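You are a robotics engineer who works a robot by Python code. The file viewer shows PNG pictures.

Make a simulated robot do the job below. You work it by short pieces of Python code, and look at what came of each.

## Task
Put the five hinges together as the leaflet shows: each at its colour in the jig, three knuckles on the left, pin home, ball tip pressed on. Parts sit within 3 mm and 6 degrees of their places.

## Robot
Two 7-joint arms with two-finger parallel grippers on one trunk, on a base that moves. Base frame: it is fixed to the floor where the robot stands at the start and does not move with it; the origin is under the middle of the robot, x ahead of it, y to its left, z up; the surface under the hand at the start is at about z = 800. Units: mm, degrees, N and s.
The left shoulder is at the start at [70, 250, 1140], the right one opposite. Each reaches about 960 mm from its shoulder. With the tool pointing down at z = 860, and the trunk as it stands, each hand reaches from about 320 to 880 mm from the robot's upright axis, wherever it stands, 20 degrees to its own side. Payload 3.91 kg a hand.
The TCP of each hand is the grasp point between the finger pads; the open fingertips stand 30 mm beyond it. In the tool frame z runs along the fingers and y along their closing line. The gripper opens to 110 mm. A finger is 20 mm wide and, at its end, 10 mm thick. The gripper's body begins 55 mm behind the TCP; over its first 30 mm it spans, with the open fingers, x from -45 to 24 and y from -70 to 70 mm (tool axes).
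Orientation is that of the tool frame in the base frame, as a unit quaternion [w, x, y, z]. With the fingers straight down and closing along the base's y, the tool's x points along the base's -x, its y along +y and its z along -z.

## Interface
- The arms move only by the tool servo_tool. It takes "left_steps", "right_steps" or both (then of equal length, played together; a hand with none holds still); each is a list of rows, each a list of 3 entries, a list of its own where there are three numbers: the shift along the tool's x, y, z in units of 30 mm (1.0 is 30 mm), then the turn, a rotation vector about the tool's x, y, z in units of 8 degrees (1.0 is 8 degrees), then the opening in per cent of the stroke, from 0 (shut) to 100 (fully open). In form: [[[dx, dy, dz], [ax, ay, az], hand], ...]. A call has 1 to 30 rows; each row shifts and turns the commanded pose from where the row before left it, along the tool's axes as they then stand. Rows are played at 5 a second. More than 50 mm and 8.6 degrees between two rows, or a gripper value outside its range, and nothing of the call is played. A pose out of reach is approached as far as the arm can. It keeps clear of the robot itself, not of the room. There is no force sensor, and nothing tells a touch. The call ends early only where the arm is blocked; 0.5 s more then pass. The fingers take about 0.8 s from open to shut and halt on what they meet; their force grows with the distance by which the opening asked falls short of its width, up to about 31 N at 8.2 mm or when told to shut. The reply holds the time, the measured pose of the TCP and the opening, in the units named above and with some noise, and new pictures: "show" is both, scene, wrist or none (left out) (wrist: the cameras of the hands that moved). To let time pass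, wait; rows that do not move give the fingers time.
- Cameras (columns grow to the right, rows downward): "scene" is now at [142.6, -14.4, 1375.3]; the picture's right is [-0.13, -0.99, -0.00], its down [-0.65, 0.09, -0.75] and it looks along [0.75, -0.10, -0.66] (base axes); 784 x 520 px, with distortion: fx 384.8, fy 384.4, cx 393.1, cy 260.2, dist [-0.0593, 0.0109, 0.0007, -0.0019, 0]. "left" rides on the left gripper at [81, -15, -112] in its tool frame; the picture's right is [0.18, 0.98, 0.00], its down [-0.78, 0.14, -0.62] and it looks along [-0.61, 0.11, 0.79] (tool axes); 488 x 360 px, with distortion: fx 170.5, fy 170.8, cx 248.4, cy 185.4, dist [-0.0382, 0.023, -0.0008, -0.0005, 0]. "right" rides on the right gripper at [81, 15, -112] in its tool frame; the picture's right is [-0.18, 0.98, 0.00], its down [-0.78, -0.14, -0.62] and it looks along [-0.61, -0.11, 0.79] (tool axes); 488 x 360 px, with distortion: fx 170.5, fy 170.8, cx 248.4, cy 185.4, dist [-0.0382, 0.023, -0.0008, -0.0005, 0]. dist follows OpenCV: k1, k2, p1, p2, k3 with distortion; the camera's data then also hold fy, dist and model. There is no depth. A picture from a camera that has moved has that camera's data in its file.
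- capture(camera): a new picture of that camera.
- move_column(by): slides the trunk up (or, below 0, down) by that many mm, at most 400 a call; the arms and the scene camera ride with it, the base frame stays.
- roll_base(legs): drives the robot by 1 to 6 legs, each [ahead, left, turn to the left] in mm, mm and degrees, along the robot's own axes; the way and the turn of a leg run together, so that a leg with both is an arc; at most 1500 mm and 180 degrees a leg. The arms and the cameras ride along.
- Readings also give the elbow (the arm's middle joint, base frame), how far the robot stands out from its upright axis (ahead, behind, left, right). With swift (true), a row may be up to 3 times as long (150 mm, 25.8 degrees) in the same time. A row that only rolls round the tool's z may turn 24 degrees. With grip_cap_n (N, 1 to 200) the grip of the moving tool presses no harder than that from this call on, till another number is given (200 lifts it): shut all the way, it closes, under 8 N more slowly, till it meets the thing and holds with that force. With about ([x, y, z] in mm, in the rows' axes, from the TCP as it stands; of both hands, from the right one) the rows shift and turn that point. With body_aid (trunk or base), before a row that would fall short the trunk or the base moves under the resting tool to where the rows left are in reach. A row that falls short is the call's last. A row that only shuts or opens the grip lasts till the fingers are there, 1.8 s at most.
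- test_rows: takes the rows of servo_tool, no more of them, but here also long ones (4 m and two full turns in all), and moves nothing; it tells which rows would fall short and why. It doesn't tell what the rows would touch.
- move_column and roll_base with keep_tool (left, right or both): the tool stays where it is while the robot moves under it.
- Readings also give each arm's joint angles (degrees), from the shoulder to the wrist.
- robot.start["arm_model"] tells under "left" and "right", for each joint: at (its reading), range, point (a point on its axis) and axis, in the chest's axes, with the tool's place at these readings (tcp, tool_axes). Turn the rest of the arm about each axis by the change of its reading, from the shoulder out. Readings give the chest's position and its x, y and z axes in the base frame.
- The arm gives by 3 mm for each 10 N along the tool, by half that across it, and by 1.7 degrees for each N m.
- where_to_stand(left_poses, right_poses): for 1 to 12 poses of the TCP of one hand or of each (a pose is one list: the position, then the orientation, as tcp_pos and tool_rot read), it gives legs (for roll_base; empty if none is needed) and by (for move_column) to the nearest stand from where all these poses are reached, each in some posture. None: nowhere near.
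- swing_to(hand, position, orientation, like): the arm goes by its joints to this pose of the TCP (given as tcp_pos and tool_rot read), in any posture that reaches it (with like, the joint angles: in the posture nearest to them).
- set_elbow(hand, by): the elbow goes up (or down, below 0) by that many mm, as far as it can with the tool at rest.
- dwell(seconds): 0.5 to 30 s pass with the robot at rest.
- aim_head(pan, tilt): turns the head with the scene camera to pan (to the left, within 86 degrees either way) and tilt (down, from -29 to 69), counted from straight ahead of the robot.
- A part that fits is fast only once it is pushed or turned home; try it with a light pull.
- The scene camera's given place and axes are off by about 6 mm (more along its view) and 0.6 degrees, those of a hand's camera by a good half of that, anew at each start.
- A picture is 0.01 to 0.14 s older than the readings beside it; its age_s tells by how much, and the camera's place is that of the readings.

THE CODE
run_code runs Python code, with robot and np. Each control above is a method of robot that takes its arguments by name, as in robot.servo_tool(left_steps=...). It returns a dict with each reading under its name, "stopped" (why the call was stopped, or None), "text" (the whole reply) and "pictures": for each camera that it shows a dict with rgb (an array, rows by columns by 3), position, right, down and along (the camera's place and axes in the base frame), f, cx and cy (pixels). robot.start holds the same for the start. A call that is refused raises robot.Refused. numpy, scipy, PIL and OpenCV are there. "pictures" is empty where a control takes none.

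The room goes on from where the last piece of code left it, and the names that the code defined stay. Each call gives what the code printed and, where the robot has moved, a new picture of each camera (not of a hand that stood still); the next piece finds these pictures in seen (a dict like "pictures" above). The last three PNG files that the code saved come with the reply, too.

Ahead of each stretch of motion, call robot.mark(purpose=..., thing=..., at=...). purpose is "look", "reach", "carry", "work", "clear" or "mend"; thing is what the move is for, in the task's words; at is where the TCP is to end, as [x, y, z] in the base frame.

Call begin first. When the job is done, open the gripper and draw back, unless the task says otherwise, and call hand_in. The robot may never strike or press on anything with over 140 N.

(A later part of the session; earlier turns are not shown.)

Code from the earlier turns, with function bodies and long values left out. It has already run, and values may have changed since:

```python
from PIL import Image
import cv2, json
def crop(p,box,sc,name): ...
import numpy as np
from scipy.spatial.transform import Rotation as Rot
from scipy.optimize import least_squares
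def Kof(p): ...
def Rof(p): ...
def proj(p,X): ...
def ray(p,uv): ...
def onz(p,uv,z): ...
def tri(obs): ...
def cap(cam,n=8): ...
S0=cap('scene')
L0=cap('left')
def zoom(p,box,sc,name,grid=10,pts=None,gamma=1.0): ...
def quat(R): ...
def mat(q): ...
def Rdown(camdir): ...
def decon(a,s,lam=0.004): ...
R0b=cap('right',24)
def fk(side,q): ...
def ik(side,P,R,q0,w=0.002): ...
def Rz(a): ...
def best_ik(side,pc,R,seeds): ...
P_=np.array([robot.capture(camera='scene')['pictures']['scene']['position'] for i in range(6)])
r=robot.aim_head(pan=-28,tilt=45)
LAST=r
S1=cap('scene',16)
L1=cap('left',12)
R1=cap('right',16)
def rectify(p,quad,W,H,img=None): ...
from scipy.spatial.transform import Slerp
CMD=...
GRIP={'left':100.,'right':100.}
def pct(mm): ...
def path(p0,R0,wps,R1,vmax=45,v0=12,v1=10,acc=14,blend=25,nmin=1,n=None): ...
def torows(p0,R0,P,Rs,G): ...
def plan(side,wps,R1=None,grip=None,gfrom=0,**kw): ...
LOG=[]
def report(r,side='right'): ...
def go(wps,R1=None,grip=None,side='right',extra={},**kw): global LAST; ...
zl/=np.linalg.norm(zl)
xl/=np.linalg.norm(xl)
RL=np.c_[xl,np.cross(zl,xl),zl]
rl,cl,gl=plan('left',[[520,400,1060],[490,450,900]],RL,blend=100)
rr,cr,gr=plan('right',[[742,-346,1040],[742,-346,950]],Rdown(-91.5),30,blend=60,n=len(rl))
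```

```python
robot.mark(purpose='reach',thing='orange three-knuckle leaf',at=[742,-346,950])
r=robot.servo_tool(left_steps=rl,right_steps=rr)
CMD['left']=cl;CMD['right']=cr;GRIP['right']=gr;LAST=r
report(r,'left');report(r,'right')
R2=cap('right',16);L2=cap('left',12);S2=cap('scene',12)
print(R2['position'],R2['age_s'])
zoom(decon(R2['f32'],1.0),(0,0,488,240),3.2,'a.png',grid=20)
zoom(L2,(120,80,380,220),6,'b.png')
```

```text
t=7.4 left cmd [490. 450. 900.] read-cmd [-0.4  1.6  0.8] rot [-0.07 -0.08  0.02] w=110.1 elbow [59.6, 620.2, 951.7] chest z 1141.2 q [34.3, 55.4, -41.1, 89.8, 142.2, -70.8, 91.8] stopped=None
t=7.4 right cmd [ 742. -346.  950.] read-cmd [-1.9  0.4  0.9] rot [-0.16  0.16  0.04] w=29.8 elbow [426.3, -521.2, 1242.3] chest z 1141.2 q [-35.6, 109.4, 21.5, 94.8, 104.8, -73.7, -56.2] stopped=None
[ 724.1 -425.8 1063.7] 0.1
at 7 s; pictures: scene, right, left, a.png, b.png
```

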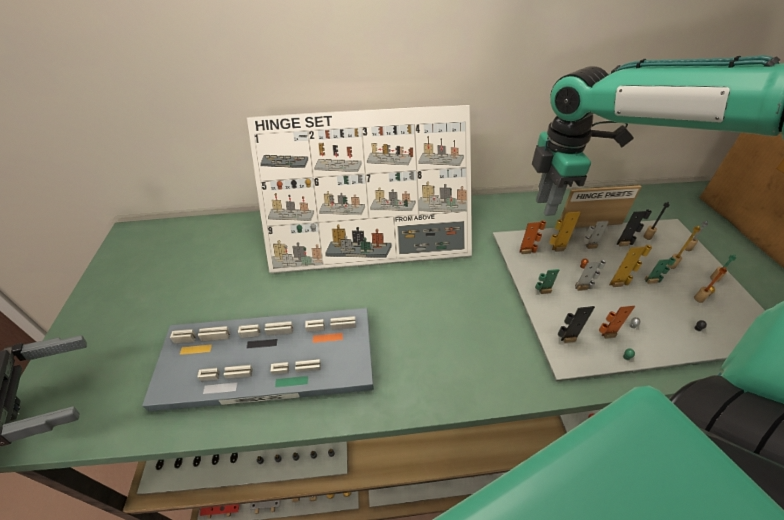

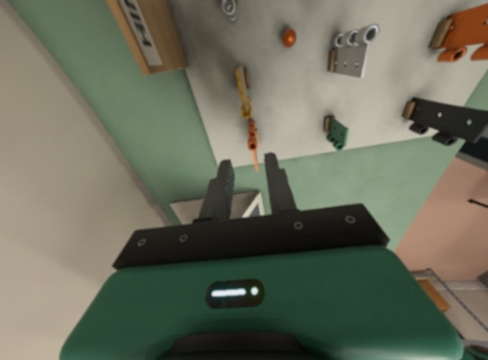

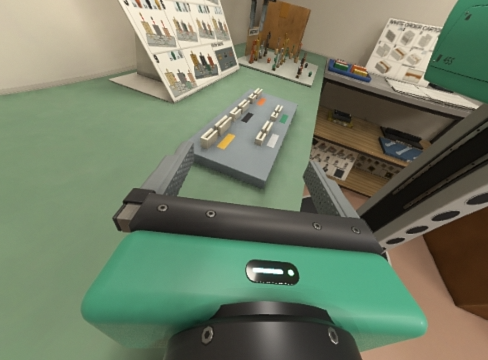

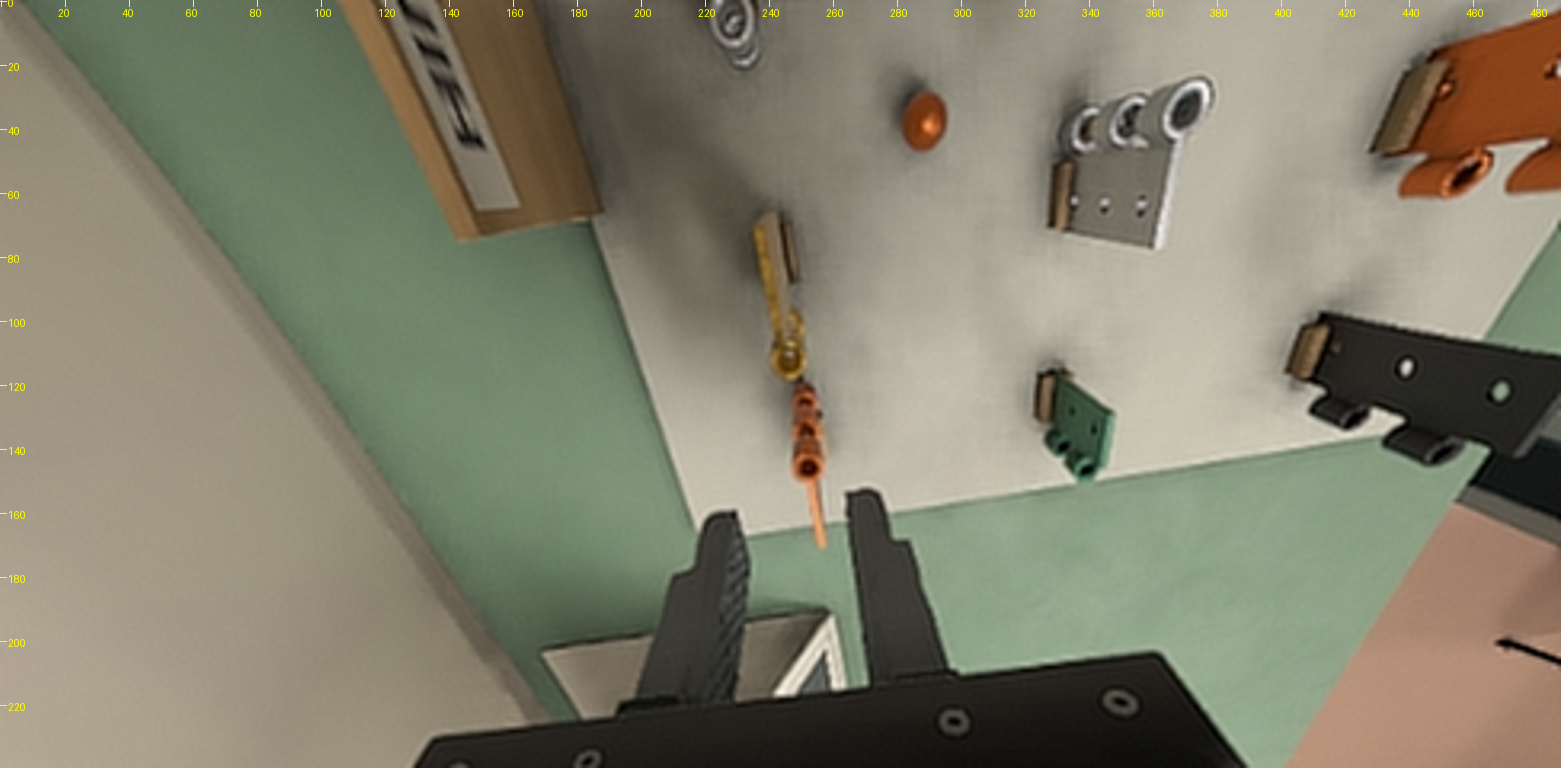

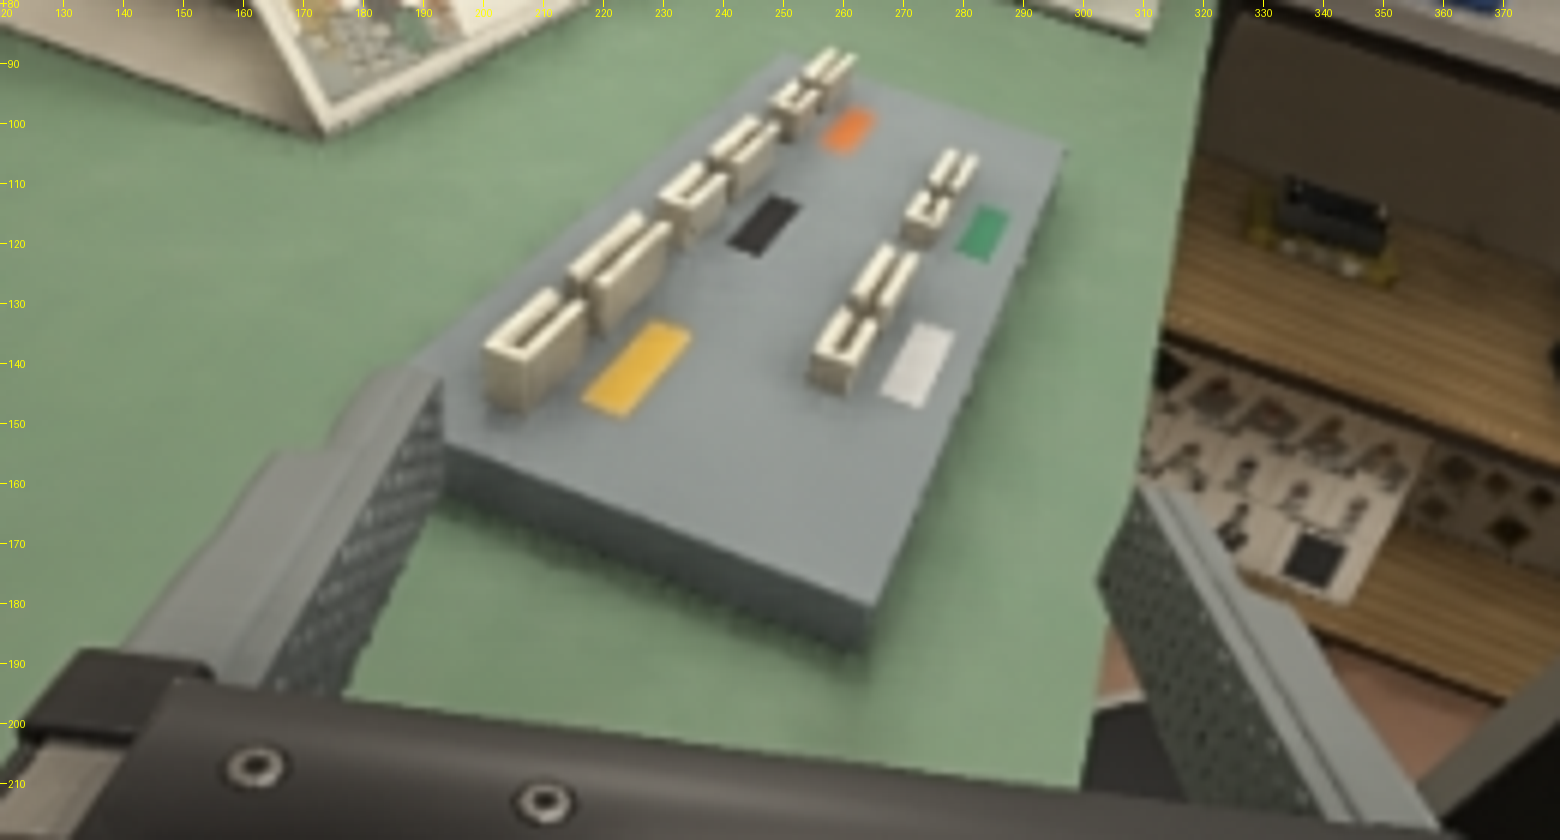

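```python
import os,shutil
print(os.cpu_count(),shutil.which('gcc'),shutil.which('cc'))
def tile(ims,name,cols=None):
    cols=cols or len(ims); rows=[ims[i:i+cols] for i in range(0,len(ims),cols)]
    W=max(sum(i.width+4 for i in r) for r in rows);H=sum(max(i.height for i in r)+4 for r in rows)
    o=Image.new('RGB',(W,H));y=0
    for r in rows:
        x=0
        for i in r: o.paste(i,(x,y));x+=i.width+4
        y+=max(i.height for i in r)+4
    o.save(name)
D2=decon(R2['f32'],1.0,0.002)
tile([zoom(D2,(210,60,290,185),9,None),zoom(D2,(270,15,390,90),8,None)],'a.png')
zoom(decon(S2['f32'],0.5,0.02),(510,195,740,345),7,'b.png')
```

```text
2 None None
at 7 s; pictures: a.png, b.png
```

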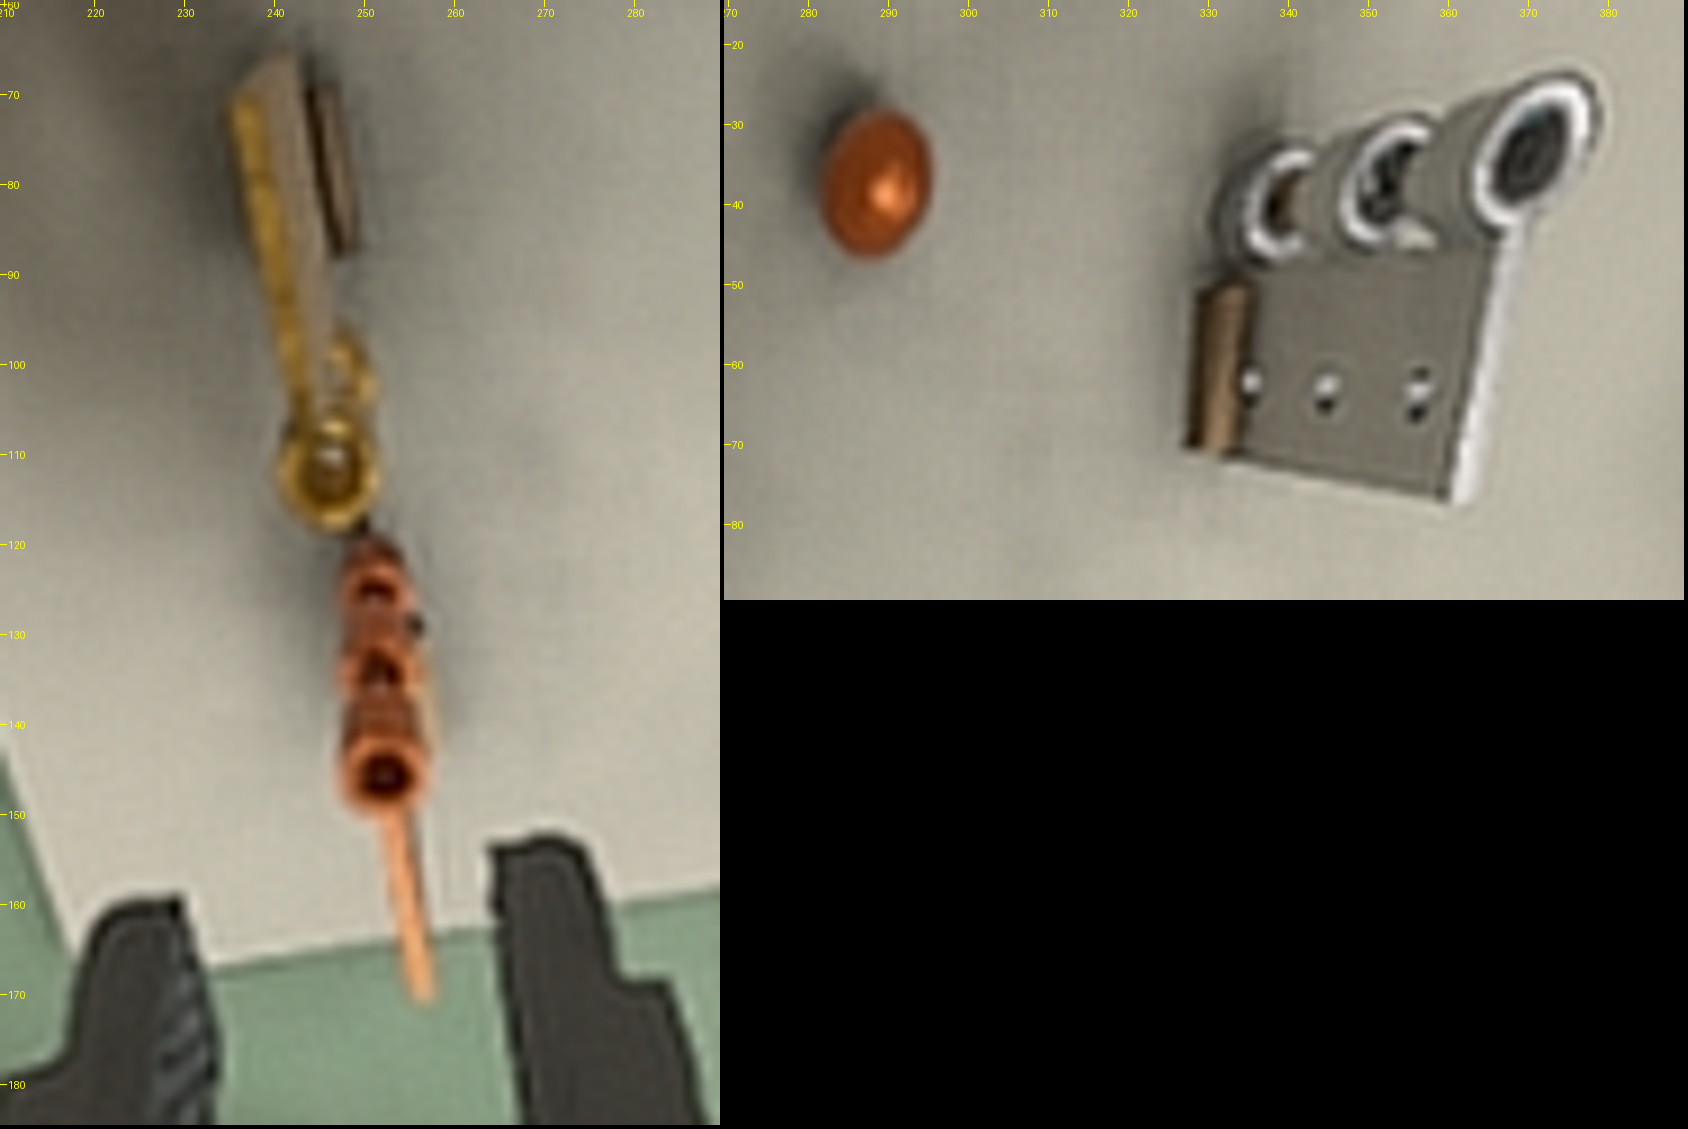

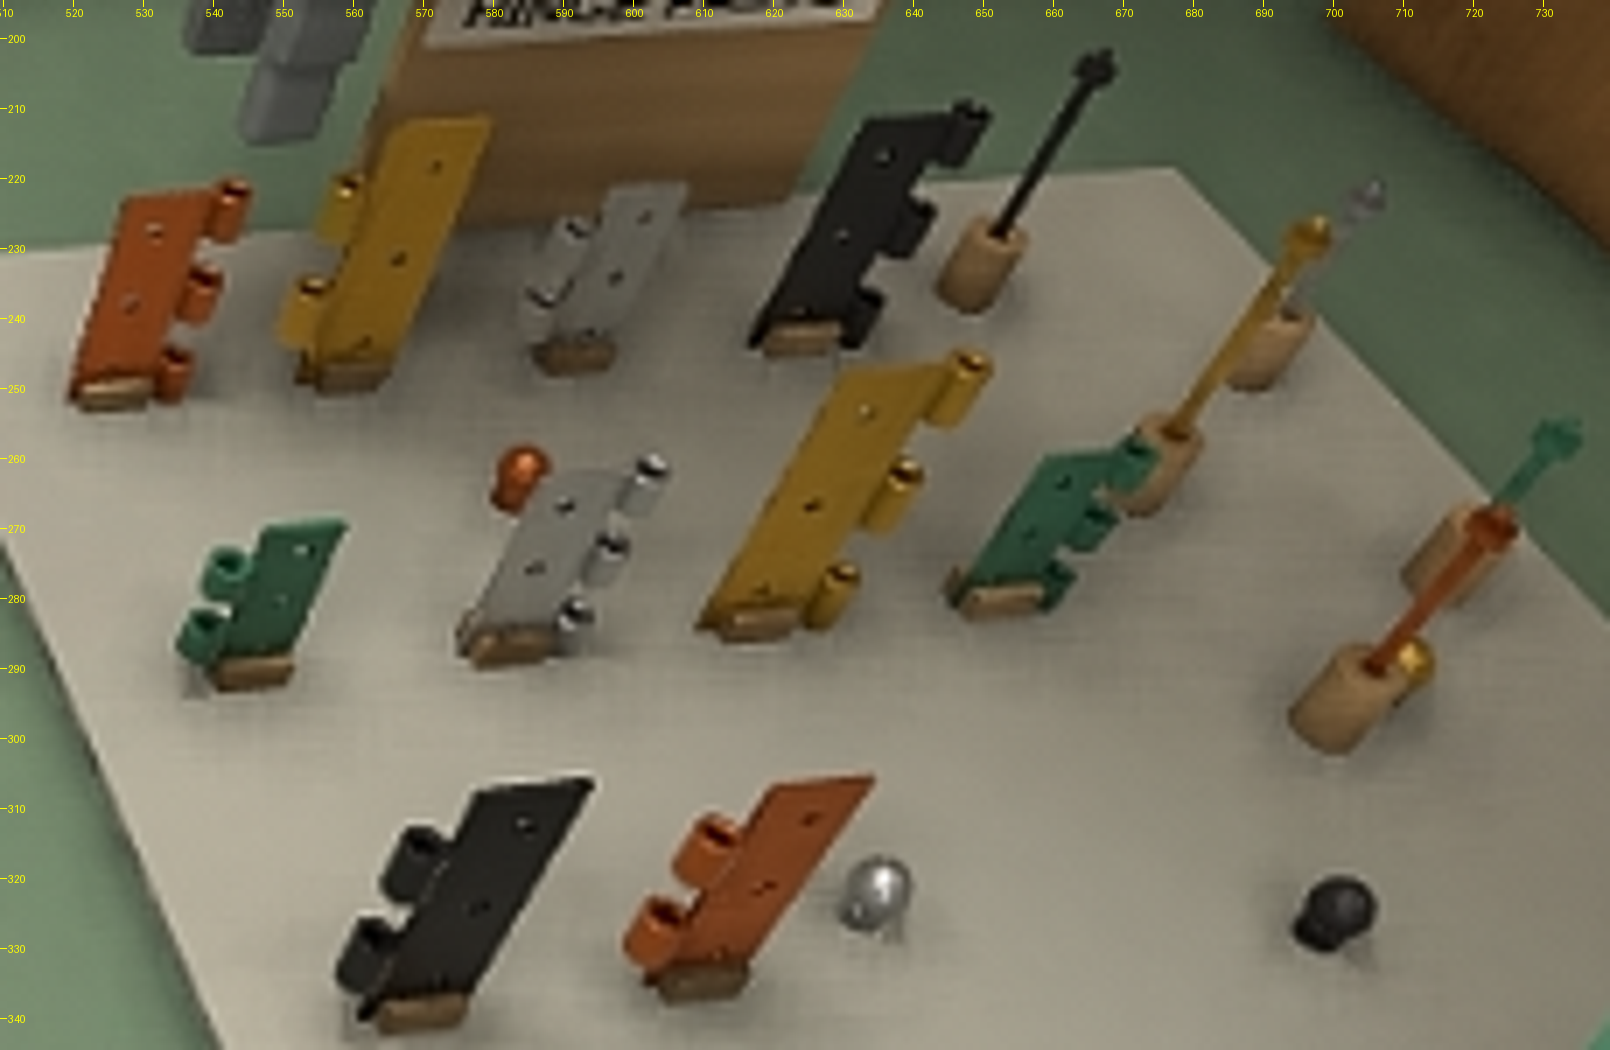

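```python
V={'S0':S0,'S2':S2,'R0':R0b,'R1':R1,'R2':R2,'L0':L0,'L1':L1,'L2':L2}
OBS={'S0':dict(o3c=(504.6,237.4),o3k=(519.5,236.6),y2c=(554.8,226.6),k3c=(606.6,226.8),k3k=(620.9,225.8),y3c=(600.4,259.2),y3k=(618.8,257.8),s3k=(575.4,272.8),g2c=(533.6,280.6),g2k=(517.9,286.1),k2c=(564.5,313.8),k2k=(542.1,322.4),o2c=(603.9,313.8),o2k=(582.9,321.1),gb=(601.4,360.4),sb=(608.2,330.4),ob=(560.4,274.8),kb=(672.6,333.5),yb=(682.6,300.2),kp=(638.2,220.1),sp=(675.9,237.8),yp=(665.9,241.6),gp=(701.6,269.5),op=(690.8,280.5),tNL=(529.9,385.5),tFL=(473.9,248.1),tFR=(653.1,234.6),tNR=(768.8,354.6),jNL=(129.3,408.3),jNR=(351.3,389),jFR=(348.8,317.8),jFL=(160.2,334)),
'S2':dict(o3c=(527.4,222.8),o3k=(542.8,221.6),y2c=(579.8,211.4),y2k=(559.5,220.4),k3c=(633.2,211.6),k3k=(648.2,210.2),y3c=(629.9,247.4),y3k=(648.4,245.8),s3k=(602.6,260.9),g2c=(559.2,269.1),g2k=(542.2,274.5),k2c=(594.4,305.6),k2k=(569.6,314.2),o2c=(634.6,305.4),o2k=(611.8,312.6),sb=(635.2,321.2),kb=(701.1,324.5),ob=(584.4,261.5),kp=(665.8,204.2),sp=(704.6,223.1),yp=(696.2,228.2),gp=(731.8,257.4),op=(722.5,269.9),tFR=(677.2,218.6)),
'R1':dict(o3c=(251.9,159.1),o3k=(237.3,157.1),y2c=(201.7,156.3),y2k=(220.9,153.7),k3c=(140.1,142.3),k3k=(122.7,138.9),y3c=(175.1,89.5),y3k=(151.3,84.7),s3k=(205.5,91.7),g2k=(265.3,102.5),k2k=(287.9,24.7),o2k=(236.3,10.9),ob=(204.3,112.9),sb=(193.1,15.1),kp=(96.5,141.9),sp=(51.1,106.9),yp=(71.1,91.1),tFL=(259.9,169.5),tFR=(79.7,138.9)),
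'R2':dict(o3k=(252.2,145.7),o3c=(256.6,170.7),y2k=(246.1,111.9),y2c=(236.6,69.8),ob=(288.5,37.4),s3k=(370.4,33.5),g2k=(338.6,145.4),k2k=(448.9,140.8)),
'R0':dict(gb=(307.3,111.0),sb=(287.2,139.3),kb=(237.3,138.5),yb=(216,168.2),op=(221,179.3),gp=(200.2,191.8),yp=(228.8,212.3),tNL=(371.3,88),tNR=(165,122.2),ob=(297,187.5),y3c=(292.2,194.5),k2c=(353.8,140.8),o2c=(313.5,144.8)),
'L0':dict(tNL=(102.7,9),tFL=(143.2,181),o3c=(106,176.2),o3k=(89.7,173.5),y2c=(44.2,174),ob=(60,131.7),g2c=(80.5,123.7),g2k=(100.5,124.3),s3k=(22.3,114.8),k2c=(20.3,48),k2k=(64.7,58.7),jNR=(270.6,68.8),jNL=(425.9,106.8),jFR=(254.4,141.1),jFL=(380.2,164.9)),
'L2':dict(jNL=(265.5,180.5),jNR=(297.3,104),jFR=(250.5,88.2)),'L1':{}}
def blob(p,uv,rad=20):
    a=p['f32'];u,v=int(round(uv[0])),int(round(uv[1]));c=a[v,u]
    x0,y0=max(0,u-rad),max(0,v-rad);sub=a[y0:v+rad,x0:u+rad]
    d=np.linalg.norm(sub-c,axis=2);bg=np.median(d);m=(d<bg*.5).astype(np.uint8)
    n,lab=cv2.connectedComponents(m,connectivity=4);m=lab==lab[v-y0,u-x0]
    md=cv2.dilate(m.astype(np.uint8),np.ones((3,3),np.uint8))>0
    w=np.clip((0.8*bg-d)/(0.6*bg),0,1)*md;yy,xx=np.mgrid[:sub.shape[0],:sub.shape[1]]
    return (x0+(w*xx).sum()/w.sum(),y0+(w*yy).sum()/w.sum())
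G={'S0':dict(y=(184,356),k=(246,351),o=(310,345),s=(204,392),g=(273,386)),'S2':dict(y=(195,350),k=(261,344),o=(327,338),s=(219,388),g=(291,381)),
'L0':dict(y=(374,142),k=(333,133),o=(289,124),s=(373,105),g=(327,93)),'L1':dict(y=(292,134),k=(253,107),o=(204,77),s=(295,90),g=(249,53)),'L2':dict(y=(225,141),k=(247,117),o=(260,101),s=(272,140),g=(283,118)),'R1':dict(o=(455,104))}
for v,d in G.items():
    for c,uv in d.items(): OBS[v]['L'+c]=blob(V[v],uv)
def adj(p,d):
    q=dict(p);R=Rof(p);q['position']=p['position']+R.T@d[:3]
    R2_=Rot.from_rotvec(np.radians(d[3:6])).as_matrix().T@R
    q['right'],q['down'],q['along']=R2_;return q
names=sorted({n for d in OBS.values() for n in d})
X0=np.array([tri([(V[v],OBS[v][n]) for v in OBS if n in OBS[v]])[0] for n in names])
vs=list(V)
# hand camera in tool frame (nominal)
def toolcam(p,pos,R):
    q=dict(p);q['position']=R.T@(p['position']-pos)
    for k in('right','down','along'):q[k]=R.T@p[k]
    return q
TC=toolcam(R0b,np.array(robot.start['right_tcp_pos']),mat(robot.start['right_tool_rot']))
TC2=toolcam(R2,np.array(LAST['right_tcp_pos']),mat(LAST['right_tool_rot']))
for t in(TC,TC2):print(t['position'],np.round(t['right'],4).tolist(),np.round(t['along'],4).tolist())
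FT=np.array([[10,-15,30],[10,15,30],[10,-55,30],[10,55,30.]]);FU=np.array([(229.8,158.9),(263.7,153.5),(189.2,165.5),(309.2,146.2)])
print(proj(TC,FT)-FU)
def unpack(x):
    M={c:x[6*i:6*i+6] for i,c in enumerate('SRL')};D={v:x[18+6*i:24+6*i] for i,v in enumerate(vs)}
    return M,D,x[18+6*len(vs):].reshape(-1,3)
def res(x):
    M,D,X=unpack(x);o=[]
    for v in vs:
        q=adj(V[v],M[v[0]]+D[v]);idx=[names.index(n) for n in OBS[v]]
        o.append(((proj(q,X[idx])-np.array(list(OBS[v].values())))/0.35).ravel());o.append(D[v]/np.array([.9,.9,.9,.12,.12,.12]))
    o.append(M['S']/[4,4,6,.4,.4,.4]);o+= [M[c]/[2.5,2.5,3,.3,.3,.3] for c in'RL']
    o.append(((proj(adj(TC,M['R']),FT)-FU)/0.6).ravel())
    for grp in(['tNL','tFL','tFR','tNR'],['jNL','jNR','jFR','jFL','Ly','Lk','Lo','Ls','Lg']):
        z=X[[names.index(n) for n in grp],2];o.append((z-z.mean())/0.3)
    return np.concatenate(o)
o=least_squares(res,np.r_[np.zeros(18+6*len(vs)),X0.ravel()],loss='soft_l1')
M,D,X=unpack(o.x);PT=dict(zip(names,X));print(M);print(D);print(np.sqrt(np.mean(o.fun**2)))
for n in names:print(n,PT[n],end=' | ')
print(proj(adj(TC,M['R']),FT)-FU)
```

```text
[  80.4   14.6 -113. ] [-0.1774, 0.9842, 0.0003] [-0.6054, -0.1094, 0.7884]
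[  80.9    14.27 -112.53] [-0.1784, 0.984, -0.0019] [-0.6039, -0.1079, 0.7897]
[[ 0.78 -4.92]
 [-1.14 -4.77]
 [ 0.89 -4.76]
 [-2.12 -4.66]]
{'S': array([ 0.07, -0.04,  2.5 , -0.04, -0.65,  0.17]), 'R': array([-0.41, -4.26,  3.78,  0.26, -0.01, -0.05]), 'L': array([-3.84,  0.79, -2.18, -0.32,  0.24,  0.31])}
{'S0': array([-0.04, -0.01,  0.02, -0.03, -0.01, -0.  ]), 'S2': array([ 0.05,  0.01,  0.03,  0.02, -0.02,  0.01]), 'R0': array([ 0.13, -0.12,  0.22, -0.  ,  0.  ,  0.01]), 'R1': array([-0.36,  0.05, -0.2 ,  0.05, -0.05, -0.02]), 'R2': array([-0.19,  0.83,  0.01, -0.05,  0.03, -0.01]), 'L0': array([-0.23,  0.24, -0.49, -0.02, -0.04, -0.01]), 'L1': array([ 0.23, -0.56, -0.11,  0.07,  0.03,  0.02]), 'L2': array([-0.29,  0.36,  0.41, -0.11,  0.04,  0.03])}
0.514222833174383
Lg [494.41 140.82 819.47] | Lk [570.55 194.41 819.47] | Lo [567.98  84.56 819.45] | Ls [495.68 250.72 819.48] | Ly [571.97 304.21 819.42] | g2c [ 627.17 -340.08  863.71] | g2k [ 627.45 -311.2   852.46] | gb [ 467.92 -408.53  817.73] | gp [ 609.11 -693.34  864.13] | jFL [627.88 361.83 819.49] | jFR [621.96  14.66 819.5 ] | jNL [480.62 364.02 819.45] | jNR [473.97  16.7  819.33] | k2c [ 515.68 -339.22  896.11] | k2k [ 517.89 -305.8   877.53] | k3c [ 731.9  -541.25  894.73] | k3k [ 728.8  -571.82  897.34] | kb [ 502.38 -572.48  816.72] | kp [ 745.45 -625.42  895.36] | o2c [ 514.46 -413.5   885.3 ] | o2k [ 516.1  -381.08  869.77] | o3c [ 736.62 -316.4   885.61] | o3k [ 735.77 -348.73  885.53] | ob [ 678.11 -433.14  818.94] | op [ 565.22 -621.41  885.45] | s3k [ 624.41 -420.19  876.29] | sb [ 526.24 -454.62  817.87] | sp [ 700.34 -697.64  874.  ] | tFL [ 806.12 -281.53  804.98] | tFR [ 796.69 -741.09  804.9 ] | tNL [ 448.22 -273.79  804.89] | tNR [ 438.1  -732.45  804.96] | y2c [ 734.36 -419.99  905.71] | y2k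 [ 734.91 -384.04  884.99] | y3c [ 624.25 -462.25  905.31] | y3k [ 623.32 -498.48  905.74] | yb [ 573.07 -646.04  819.33] | yp [ 655.77 -623.39  905.87] | [[ 0.86 -0.21]
 [-0.27 -0.07]
 [ 0.02 -0.06]
 [-0.12  0.  ]]
at 7 s; pictures: none, as the robot has not moved
```

```python
VA={v:adj(V[v],M[v[0]]+D[v]) for v in vs}
TCc=adj(TC,M['R']);print(TCc['position'])
def tool_of(q,TCc_=None):
    t=TCc if TCc_ is None else TCc_
    R=Rof(q).T@Rof(t); return q['position']-R@t['position'],R
p,R=tool_of(VA['R2']);print(p,np.degrees(Rot.from_matrix(R@CMD['right'][1].T).as_rotvec()))
for n in('o3k','o3c'):print(n,R.T@(PT[n]-p))
def fpts(p,R,w):
    return np.array([p+R@[x,s*(w/2+t),30] for x in(-10,10) for s in(-1,1) for t in(0,10)])
S1a=adj(S1,M['S'])
p0,R0_=tool_of(VA['R0']);p1,R1_=tool_of(VA['R1'])
tile([zoom(S2,(525,130,595,225),8,None,pts=proj(VA['S2'],fpts(p,R,30))),zoom(S1,(555,105,655,190),8,None,pts=proj(S1a,fpts(p1,R1_,110))),zoom(S0,(715,200,784,275),8,None,pts=proj(VA['S0'],fpts(p0,R0_,110))),zoom(decon(R0b['f32'],1.),(295,135,380,215),8,None,pts=proj(TCc,fpts(np.zeros(3),np.eye(3),110)))],'a.png',2)
```

```text
[  81.49   14.38 -107.4 ]
[ 740.48 -345.61  950.83] [-0.2   0.32  0.01]
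o3k [ 3.01  4.28 65.33]
o3c [-29.34   4.27  65.14]
at 7 s; pictures: a.png
```

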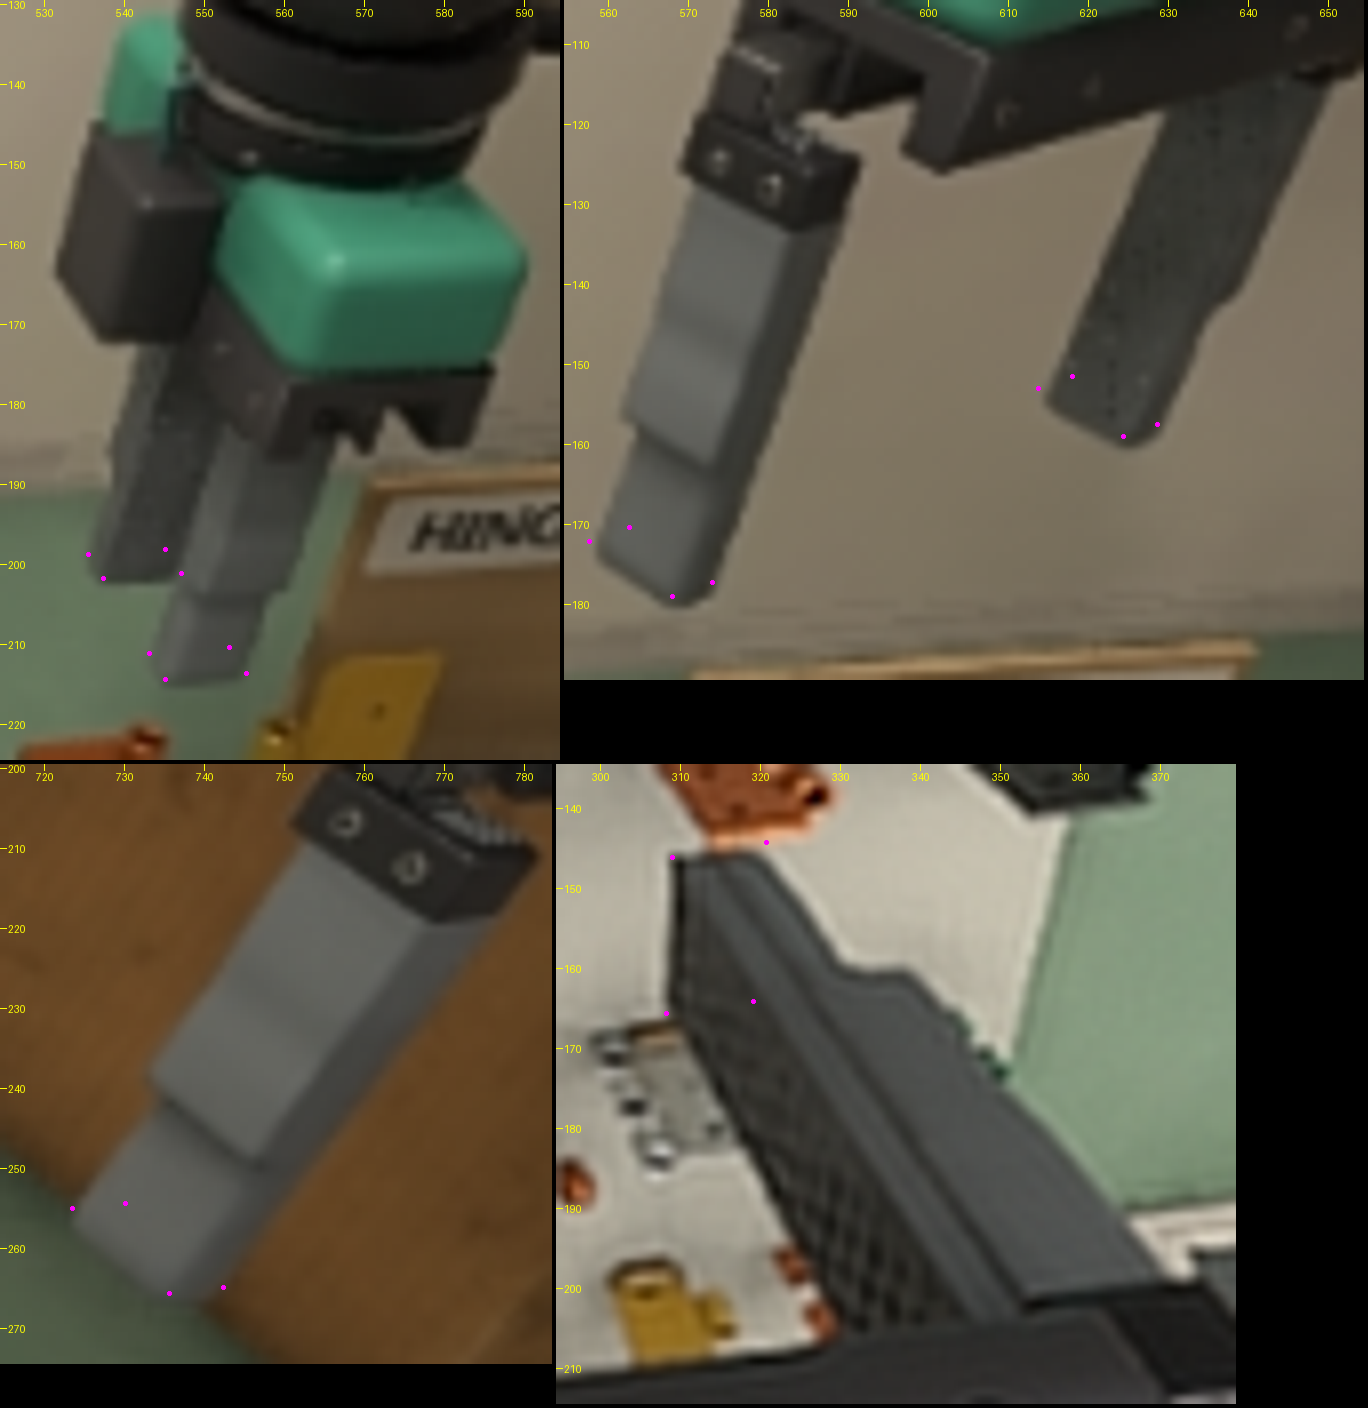

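```python
def cp(): return CMD['right'][0].copy()
def cR(): return CMD['right'][1].copy()
tgt=cp()+cR()@np.array([-17,4.3,63.3])
robot.mark(purpose='reach',thing='orange three-knuckle leaf',at=tgt.round(1).tolist())
go([tgt+[0,0,35],tgt],grip=20,blend=20,vmax=22,v0=8,v1=5,acc=7)
R3=cap('right',16);S3=cap('scene',12)
pts=proj(TCc,[[20,0,2],[20,0,18],[20,0,34],[20,0,66],[-12.3,0,2],[26,0,82]])
tile([zoom(decon(R3['f32'],1.0,0.002),(205,100,290,215),9,None,pts=pts),zoom(S3,(505,190,575,265),10,None)],'a.png')
```

```text
t=8.9 right cmd [ 738.15 -328.89  886.7 ] read-cmd [-1.15  1.09  1.7 ] rot [-0.24  0.25  0.04] w=19.7 elbow [449.7, -505.9, 1240.1] chest z 1141.2 q [-44.8, 111.8, 21.7, 95.9, 104.1, -64.3, -53.4] stopped=None
at 9 s; pictures: scene, right, a.png
```

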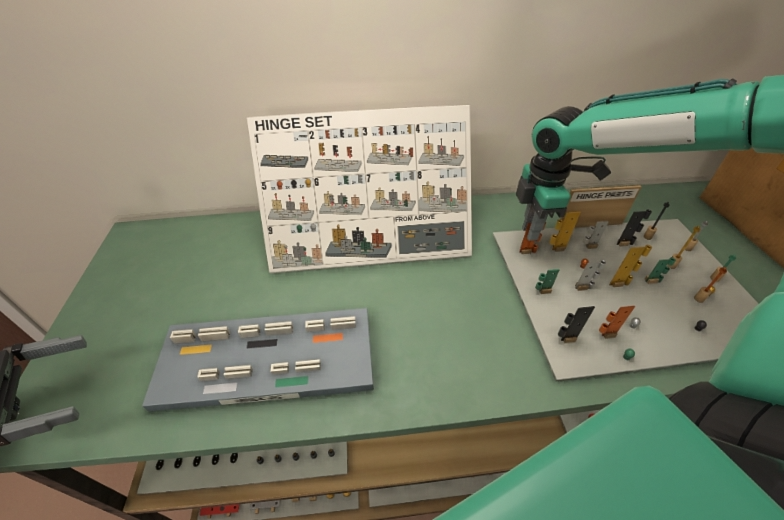

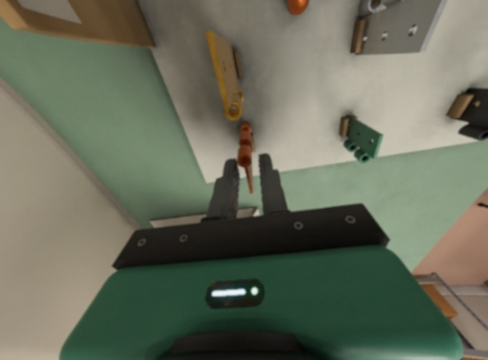

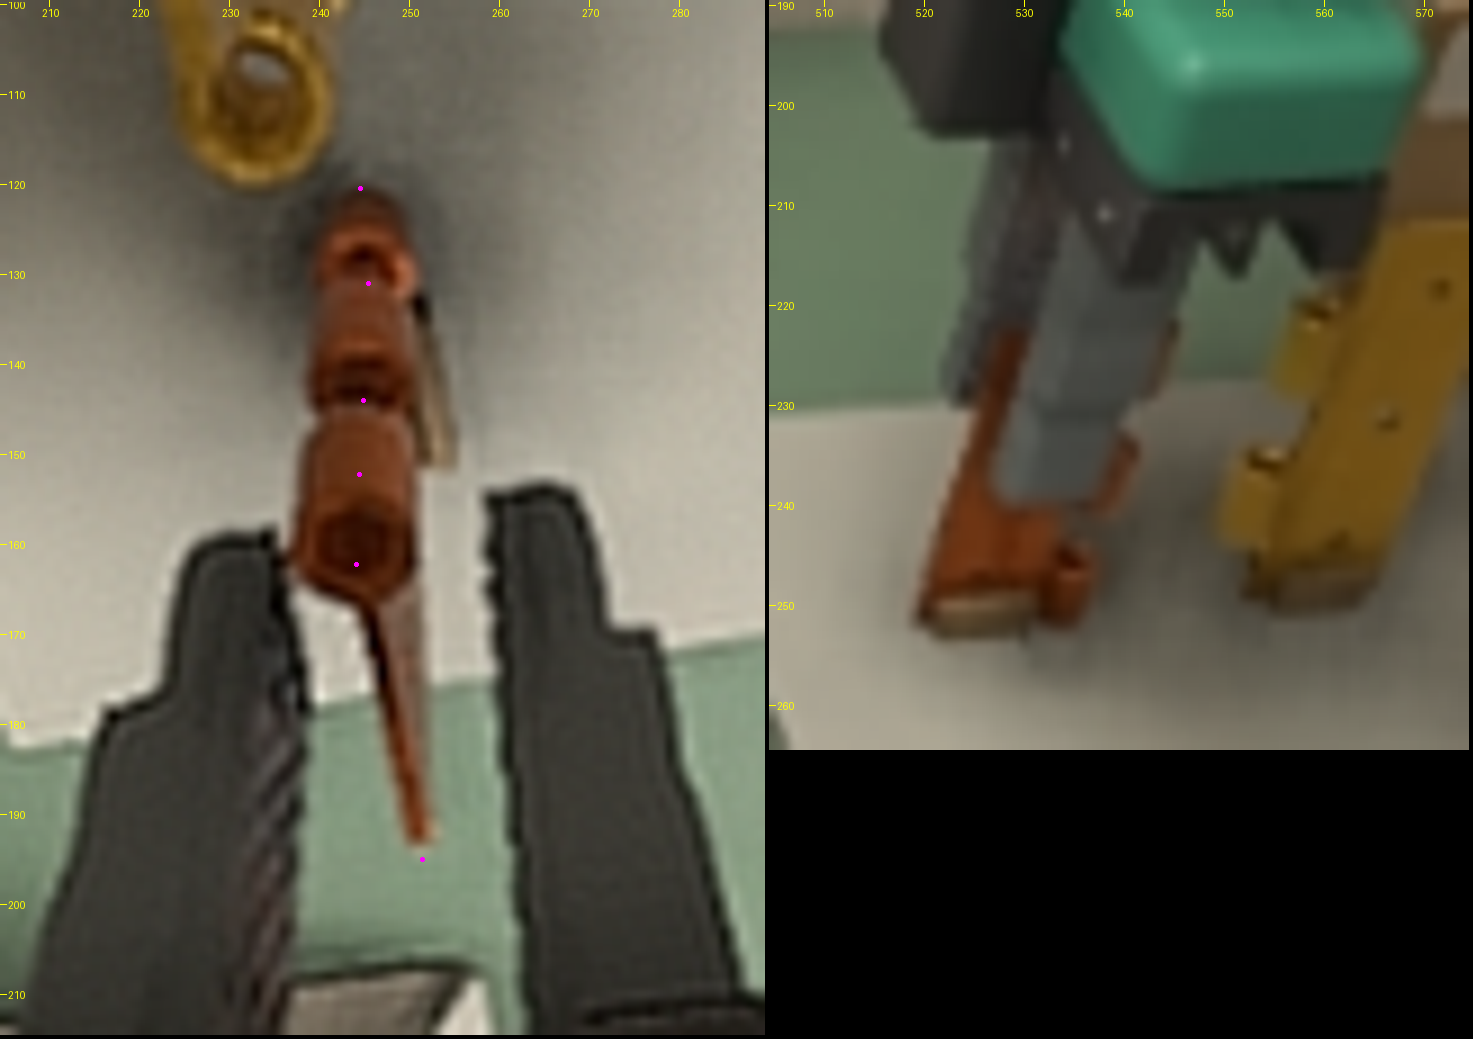

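```python
def grip(mm,n=1,extra={}):
    global LAST
    g=pct(mm);r=robot.servo_tool(right_steps=[[[0,0,0],[0,0,0],g]]*n,**extra);GRIP['right']=g;LAST=r;report(r);return r
grip(0)
R4=cap('right',12)
robot.mark(purpose='carry',thing='orange three-knuckle leaf',at=[600,90,930])
a=cp()
go([a+[0,0,60],[670,-315,1000]],blend=30,vmax=35,v0=6,acc=9)
R5=cap('right',16)
tile([zoom(decon(R['f32'],1.0,0.002),(205,100,290,215),9,None,pts=pts) for R in(R4,R5)],'a.png')
rows,_,_=plan('right',[[600,90,960]],Rdown(-91))
print(robot.test_rows(right_steps=rows)['text'])
def chest(r): return np.array(r['chest position']),np.array(r['chest axes']).T
c0,CR=chest(LAST);qa=np.array(LAST['right_joint angles'])
qb,e=ik('right',CR.T@(np.array([600,90,975])-c0),CR.T@Rdown(-91),np.array([78,37,-87,109,80,-89,1.]));print(qb,e)
for t in np.linspace(0,1,11):
    p,R,pts_=fk('right',qa+(qb-qa)*t);print((CR@p+c0).round(),(CR@R)[:,2],(CR@pts_[3]+c0).round())
```

```text
t=9.5 right cmd [ 738.15 -328.89  886.7 ] read-cmd [-1.25  0.89  1.6 ] rot [-0.16  0.    0.04] w=1.8 elbow [451.8, -505.5, 1238.8] chest z 1141.2 q [-44.7, 111.7, 21.6, 96.0, 103.9, -64.2, -53.3] stopped=None
t=11.6 right cmd [ 670. -315. 1000.] read-cmd [-0.3  2.6  1.6] rot [-0.16  0.    0.04] w=1.8 elbow [381.3, -552.8, 1218.0] chest z 1141.2 q [-17.8, 101.8, 17.5, 109.9, 100.2, -85.6, -45.2] stopped=None
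right hand would fall short: row 11, 12 (row 11: joint 1, 2 at its end (1 is at the shoulder); short by 13.0 mm and 0.0 degrees; another posture of the arm reaches the last pose; with body_aid the robot looks for a place from which the rows are in reach)
[ 86.22  34.45 -81.84 106.92  88.82 -96.6    3.44] 1.3955247381878984e-05
[ 663. -311. 1005.] [ 0. -0. -1.] [ 381. -550. 1220.]
[ 654. -325.  980.] [-0.02  0.08 -1.  ] [ 364. -564. 1178.]
[ 648. -316.  951.] [-0.06  0.16 -0.99] [ 361. -567. 1131.]
[ 646. -286.  925.] [-0.1   0.24 -0.97] [ 372. -558. 1086.]
[ 646. -239.  906.] [-0.14  0.3  -0.94] [ 395. -538. 1048.]
[ 646. -180.  898.] [-0.18  0.33 -0.93] [ 428. -508. 1021.]
[ 644. -116.  902.] [-0.21  0.32 -0.92] [ 467. -470. 1008.]
[637. -52. 915.] [-0.22  0.28 -0.93] [ 508. -425. 1013.]
[626.   5. 933.] [-0.19  0.21 -0.96] [ 546. -377. 1034.]
[612.  53. 954.] [-0.12  0.11 -0.99] [ 576. -327. 1072.]
[600.  90. 975.] [-0. -0. -1.] [ 596. -278. 1123.]
at 12 s; pictures: scene, right, a.png
```

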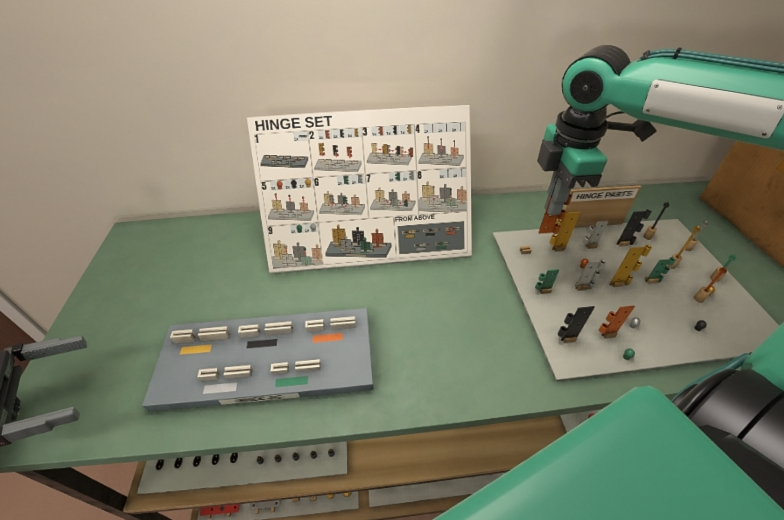

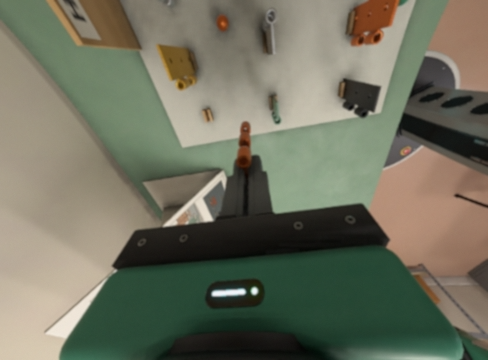

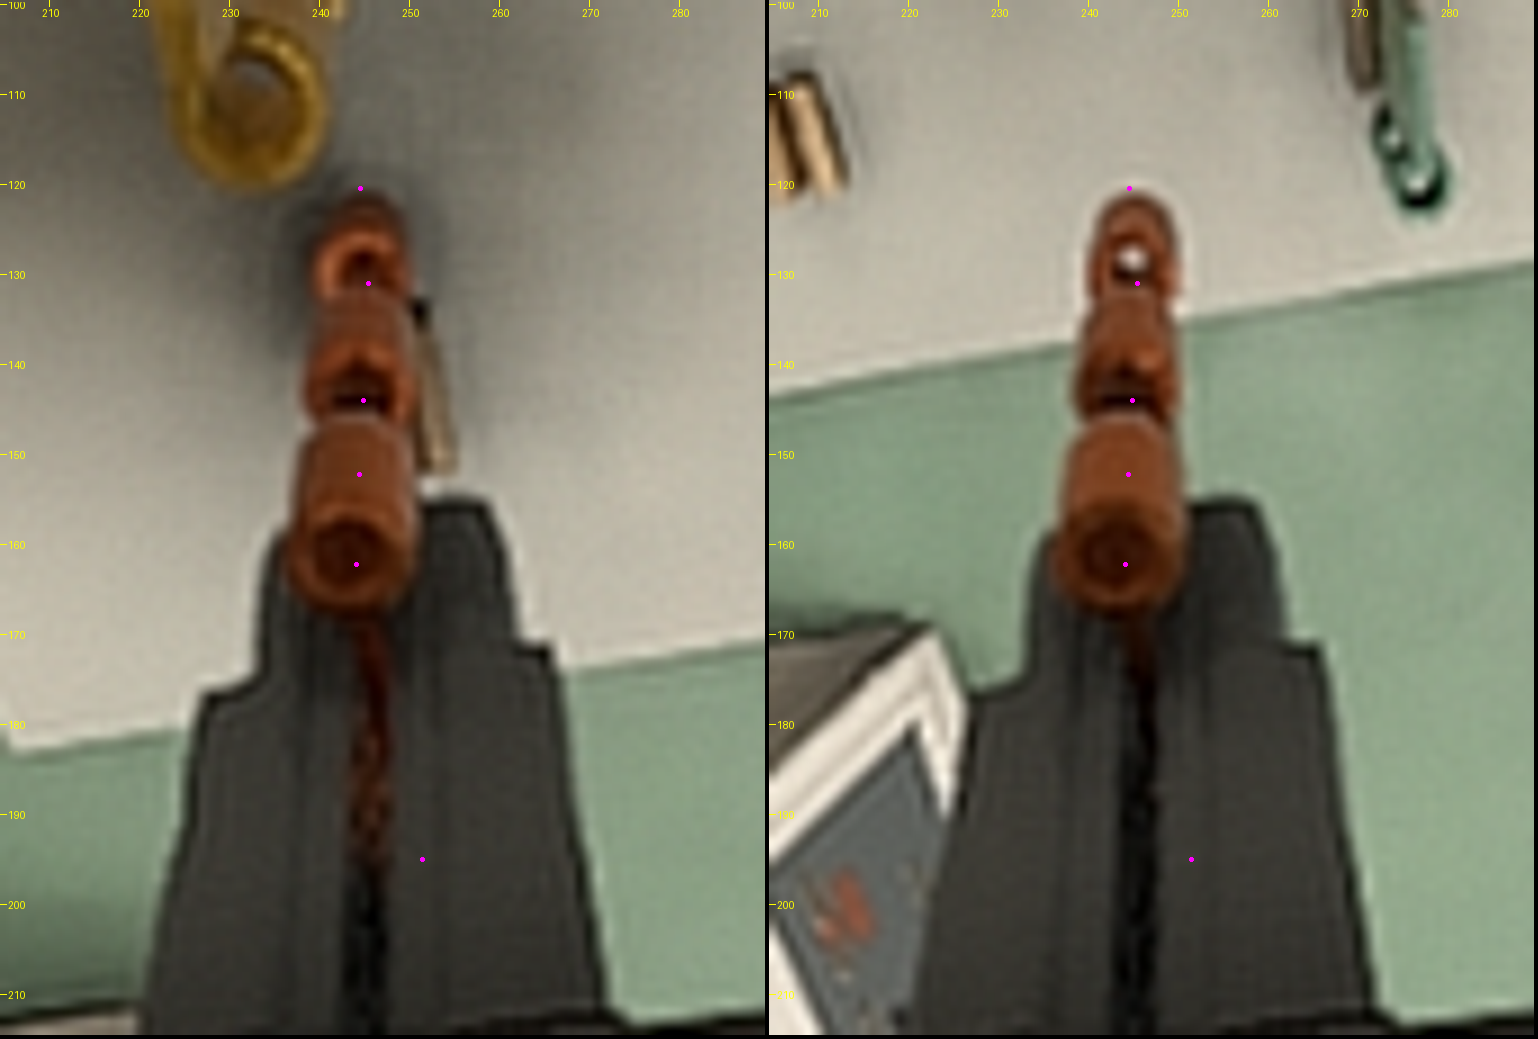

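```python
for end in([620,-250,1000],[620,-150,1000],[600,-50,1000],[600,60,1000],[600,60,1040]):
  for j1 in (50,65,80,100):
    def f(q):
        p,r_,_=fk('right',q); return np.r_[CR@p+c0-end,300*Rot.from_matrix(CR@r_@Rdown(-91).T).as_rotvec(),q[0]-j1]
    o=least_squares(f,[j1,50,-80,109,80,-89,-10.]);qb=o.x
    T=[fk('right',qa+(qb-qa)*t) for t in np.linspace(0,1,21)]
    Pp=np.array([CR@t[0]+c0 for t in T]);tl=max(np.degrees(np.arccos(-(CR@t[1])[2,2])) for t in T)
    i=Pp[:,2].argmin()
    print(end,j1,qb.round(),'low',Pp[i].round(),'maxx',Pp[:,0].max().round(),'tilt',round(tl),'elbow',(CR@T[-1][2][3]+c0).round())
```

```text
code16:8: RuntimeWarning: invalid value encountered in arccos
  Pp=np.array([CR@t[0]+c0 for t in T]);tl=max(np.degrees(np.arccos(-(CR@t[1])[2,2])) for t in T)
Traceback (most recent call last):
  File "code16", line 10, in <module>
    print(end,j1,qb.round(),'low',Pp[i].round(),'maxx',Pp[:,0].max().round(),'tilt',round(tl),'elbow',(CR@T[-1][2][3]+c0).round())
                                                                                    ~~~~~^^^^
ValueError: cannot convert float NaN to integer
at 12 s; pictures: none, as the robot has not moved
```

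```python
for end in([620,-250,1000],[620,-150,1000],[600,-50,1000],[600,60,1000],[600,60,1040]):
  for j1 in (50,65,80,100):
    def f(q):
        p,r_,_=fk('right',q); return np.r_[CR@p+c0-end,300*Rot.from_matrix(CR@r_@Rdown(-91).T).as_rotvec(),q[0]-j1]
    o=least_squares(f,[j1,50,-80,109,80,-89,-10.]);qb=o.x
    T=[fk('right',qa+(qb-qa)*t) for t in np.linspace(0,1,21)]
    Pp=np.array([CR@t[0]+c0 for t in T]);tl=max(np.degrees(np.arccos(min(1,-(CR@t[1])[2,2]))) for t in T)
    i=Pp[:,2].argmin()
    print(end,j1,qb.round(),'low',Pp[i].round(),'maxx',Pp[:,0].max().round(),'tilt',round(tl),'elbow',(CR@T[-1][2][3]+c0).round())
```

```text
[620, -250, 1000] 50 [  50.   80.  -38.  120.   90. -104.  -32.] low [ 623. -295.  990.] maxx 663.0 tilt 2 elbow [ 408. -541. 1101.]
[620, -250, 1000] 65 [  65.   82.  -55.  120.   92. -100.  -32.] low [ 624. -301.  989.] maxx 663.0 tilt 3 elbow [ 405. -544. 1123.]
[620, -250, 1000] 80 [ 80.  83. -71. 120.  93. -98. -32.] low [ 624. -300.  986.] maxx 663.0 tilt 4 elbow [ 403. -546. 1137.]
[620, -250, 1000] 100 [100.  83. -93. 120.  95. -95. -32.] low [ 623. -297.  981.] maxx 663.0 tilt 5 elbow [ 402. -547. 1153.]
[620, -150, 1000] 50 [  50.   58.  -32.  120.   82. -119.  -19.] low [ 623. -268.  964.] maxx 663.0 tilt 7 elbow [ 489. -448. 1012.]
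[620, -150, 1000] 65 [  65.   66.  -52.  120.   88. -108.  -18.] low [ 625. -261.  966.] maxx 663.0 tilt 7 elbow [ 485. -476. 1078.]
[620, -150, 1000] 80 [  80.   69.  -70.  120.   92. -101.  -18.] low [ 626. -253.  965.] maxx 663.0 tilt 9 elbow [ 481. -487. 1121.]
[620, -150, 1000] 100 [100.  70. -94. 120.  96. -93. -19.] low [ 627. -252.  959.] maxx 663.0 tilt 11 elbow [ 476. -491. 1169.]
[600, -50, 1000] 50 [  50.   35.  -29.  119.   72. -133.  -10.] low [ 617. -246.  928.] maxx 663.0 tilt 11 elbow [ 530. -317.  942.]
[600, -50, 1000] 65 [  65.   49.  -51.  119.   85. -115.   -5.] low [ 622. -232.  940.] maxx 663.0 tilt 12 elbow [ 544. -383. 1037.]
[600, -50, 1000] 80 [  80.   54.  -70.  119.   91. -103.   -5.] low [ 625. -217.  944.] maxx 663.0 tilt 14 elbow [ 544. -407. 1106.]
[600, -50, 1000] 100 [100.  56. -94. 119.  97. -91.  -6.] low [ 628. -213.  942.] maxx 663.0 tilt 18 elbow [ 538. -415. 1183.]
[600, 60, 1000] 50 [  50.   12.  -27.  110.   51. -143.  -14.] low [ 637. -222.  878.] maxx 663.0 tilt 12 elbow [ 523. -162.  903.]
[600, 60, 1000] 65 [  65.   30.  -50.  110.   76. -121.   -0.] low [ 638. -198.  904.] maxx 663.0 tilt 17 elbow [ 575. -259. 1004.]
[600, 60, 1000] 80 [  80.   37.  -70.  110.   87. -106.    2.] low [ 642. -203.  915.] maxx 663.0 tilt 20 elbow [ 589. -297. 1092.]
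[600, 60, 1000] 100 [100.  39. -95. 110.  98. -88.   2.] low [ 644. -195.  920.] maxx 663.0 tilt 25 elbow [ 584. -310. 1197.]
[600, 60, 1040] 50 [  50.   -2.  -15.  109.   26. -156.  -34.] low [ 656. -235.  879.] maxx 663.0 tilt 7 elbow [497. -73. 900.]
[600, 60, 1040] 65 [  65.   25.  -43.  109.   76. -129.    0.] low [ 639. -226.  918.] maxx 663.0 tilt 18 elbow [ 577. -230. 1000.]
[600, 60, 1040] 80 [  80.   35.  -64.  109.   89. -112.    3.] low [ 644. -206.  931.] maxx 663.0 tilt 20 elbow [ 592. -284. 1092.]
[600, 60, 1040] 100 [100.  39. -89. 109. 100. -94.   2.] low [ 647. -200.  937.] maxx 663.0 tilt 25 elbow [ 584. -309. 1199.]
at 12 s; pictures: none, as the robot has not moved
```

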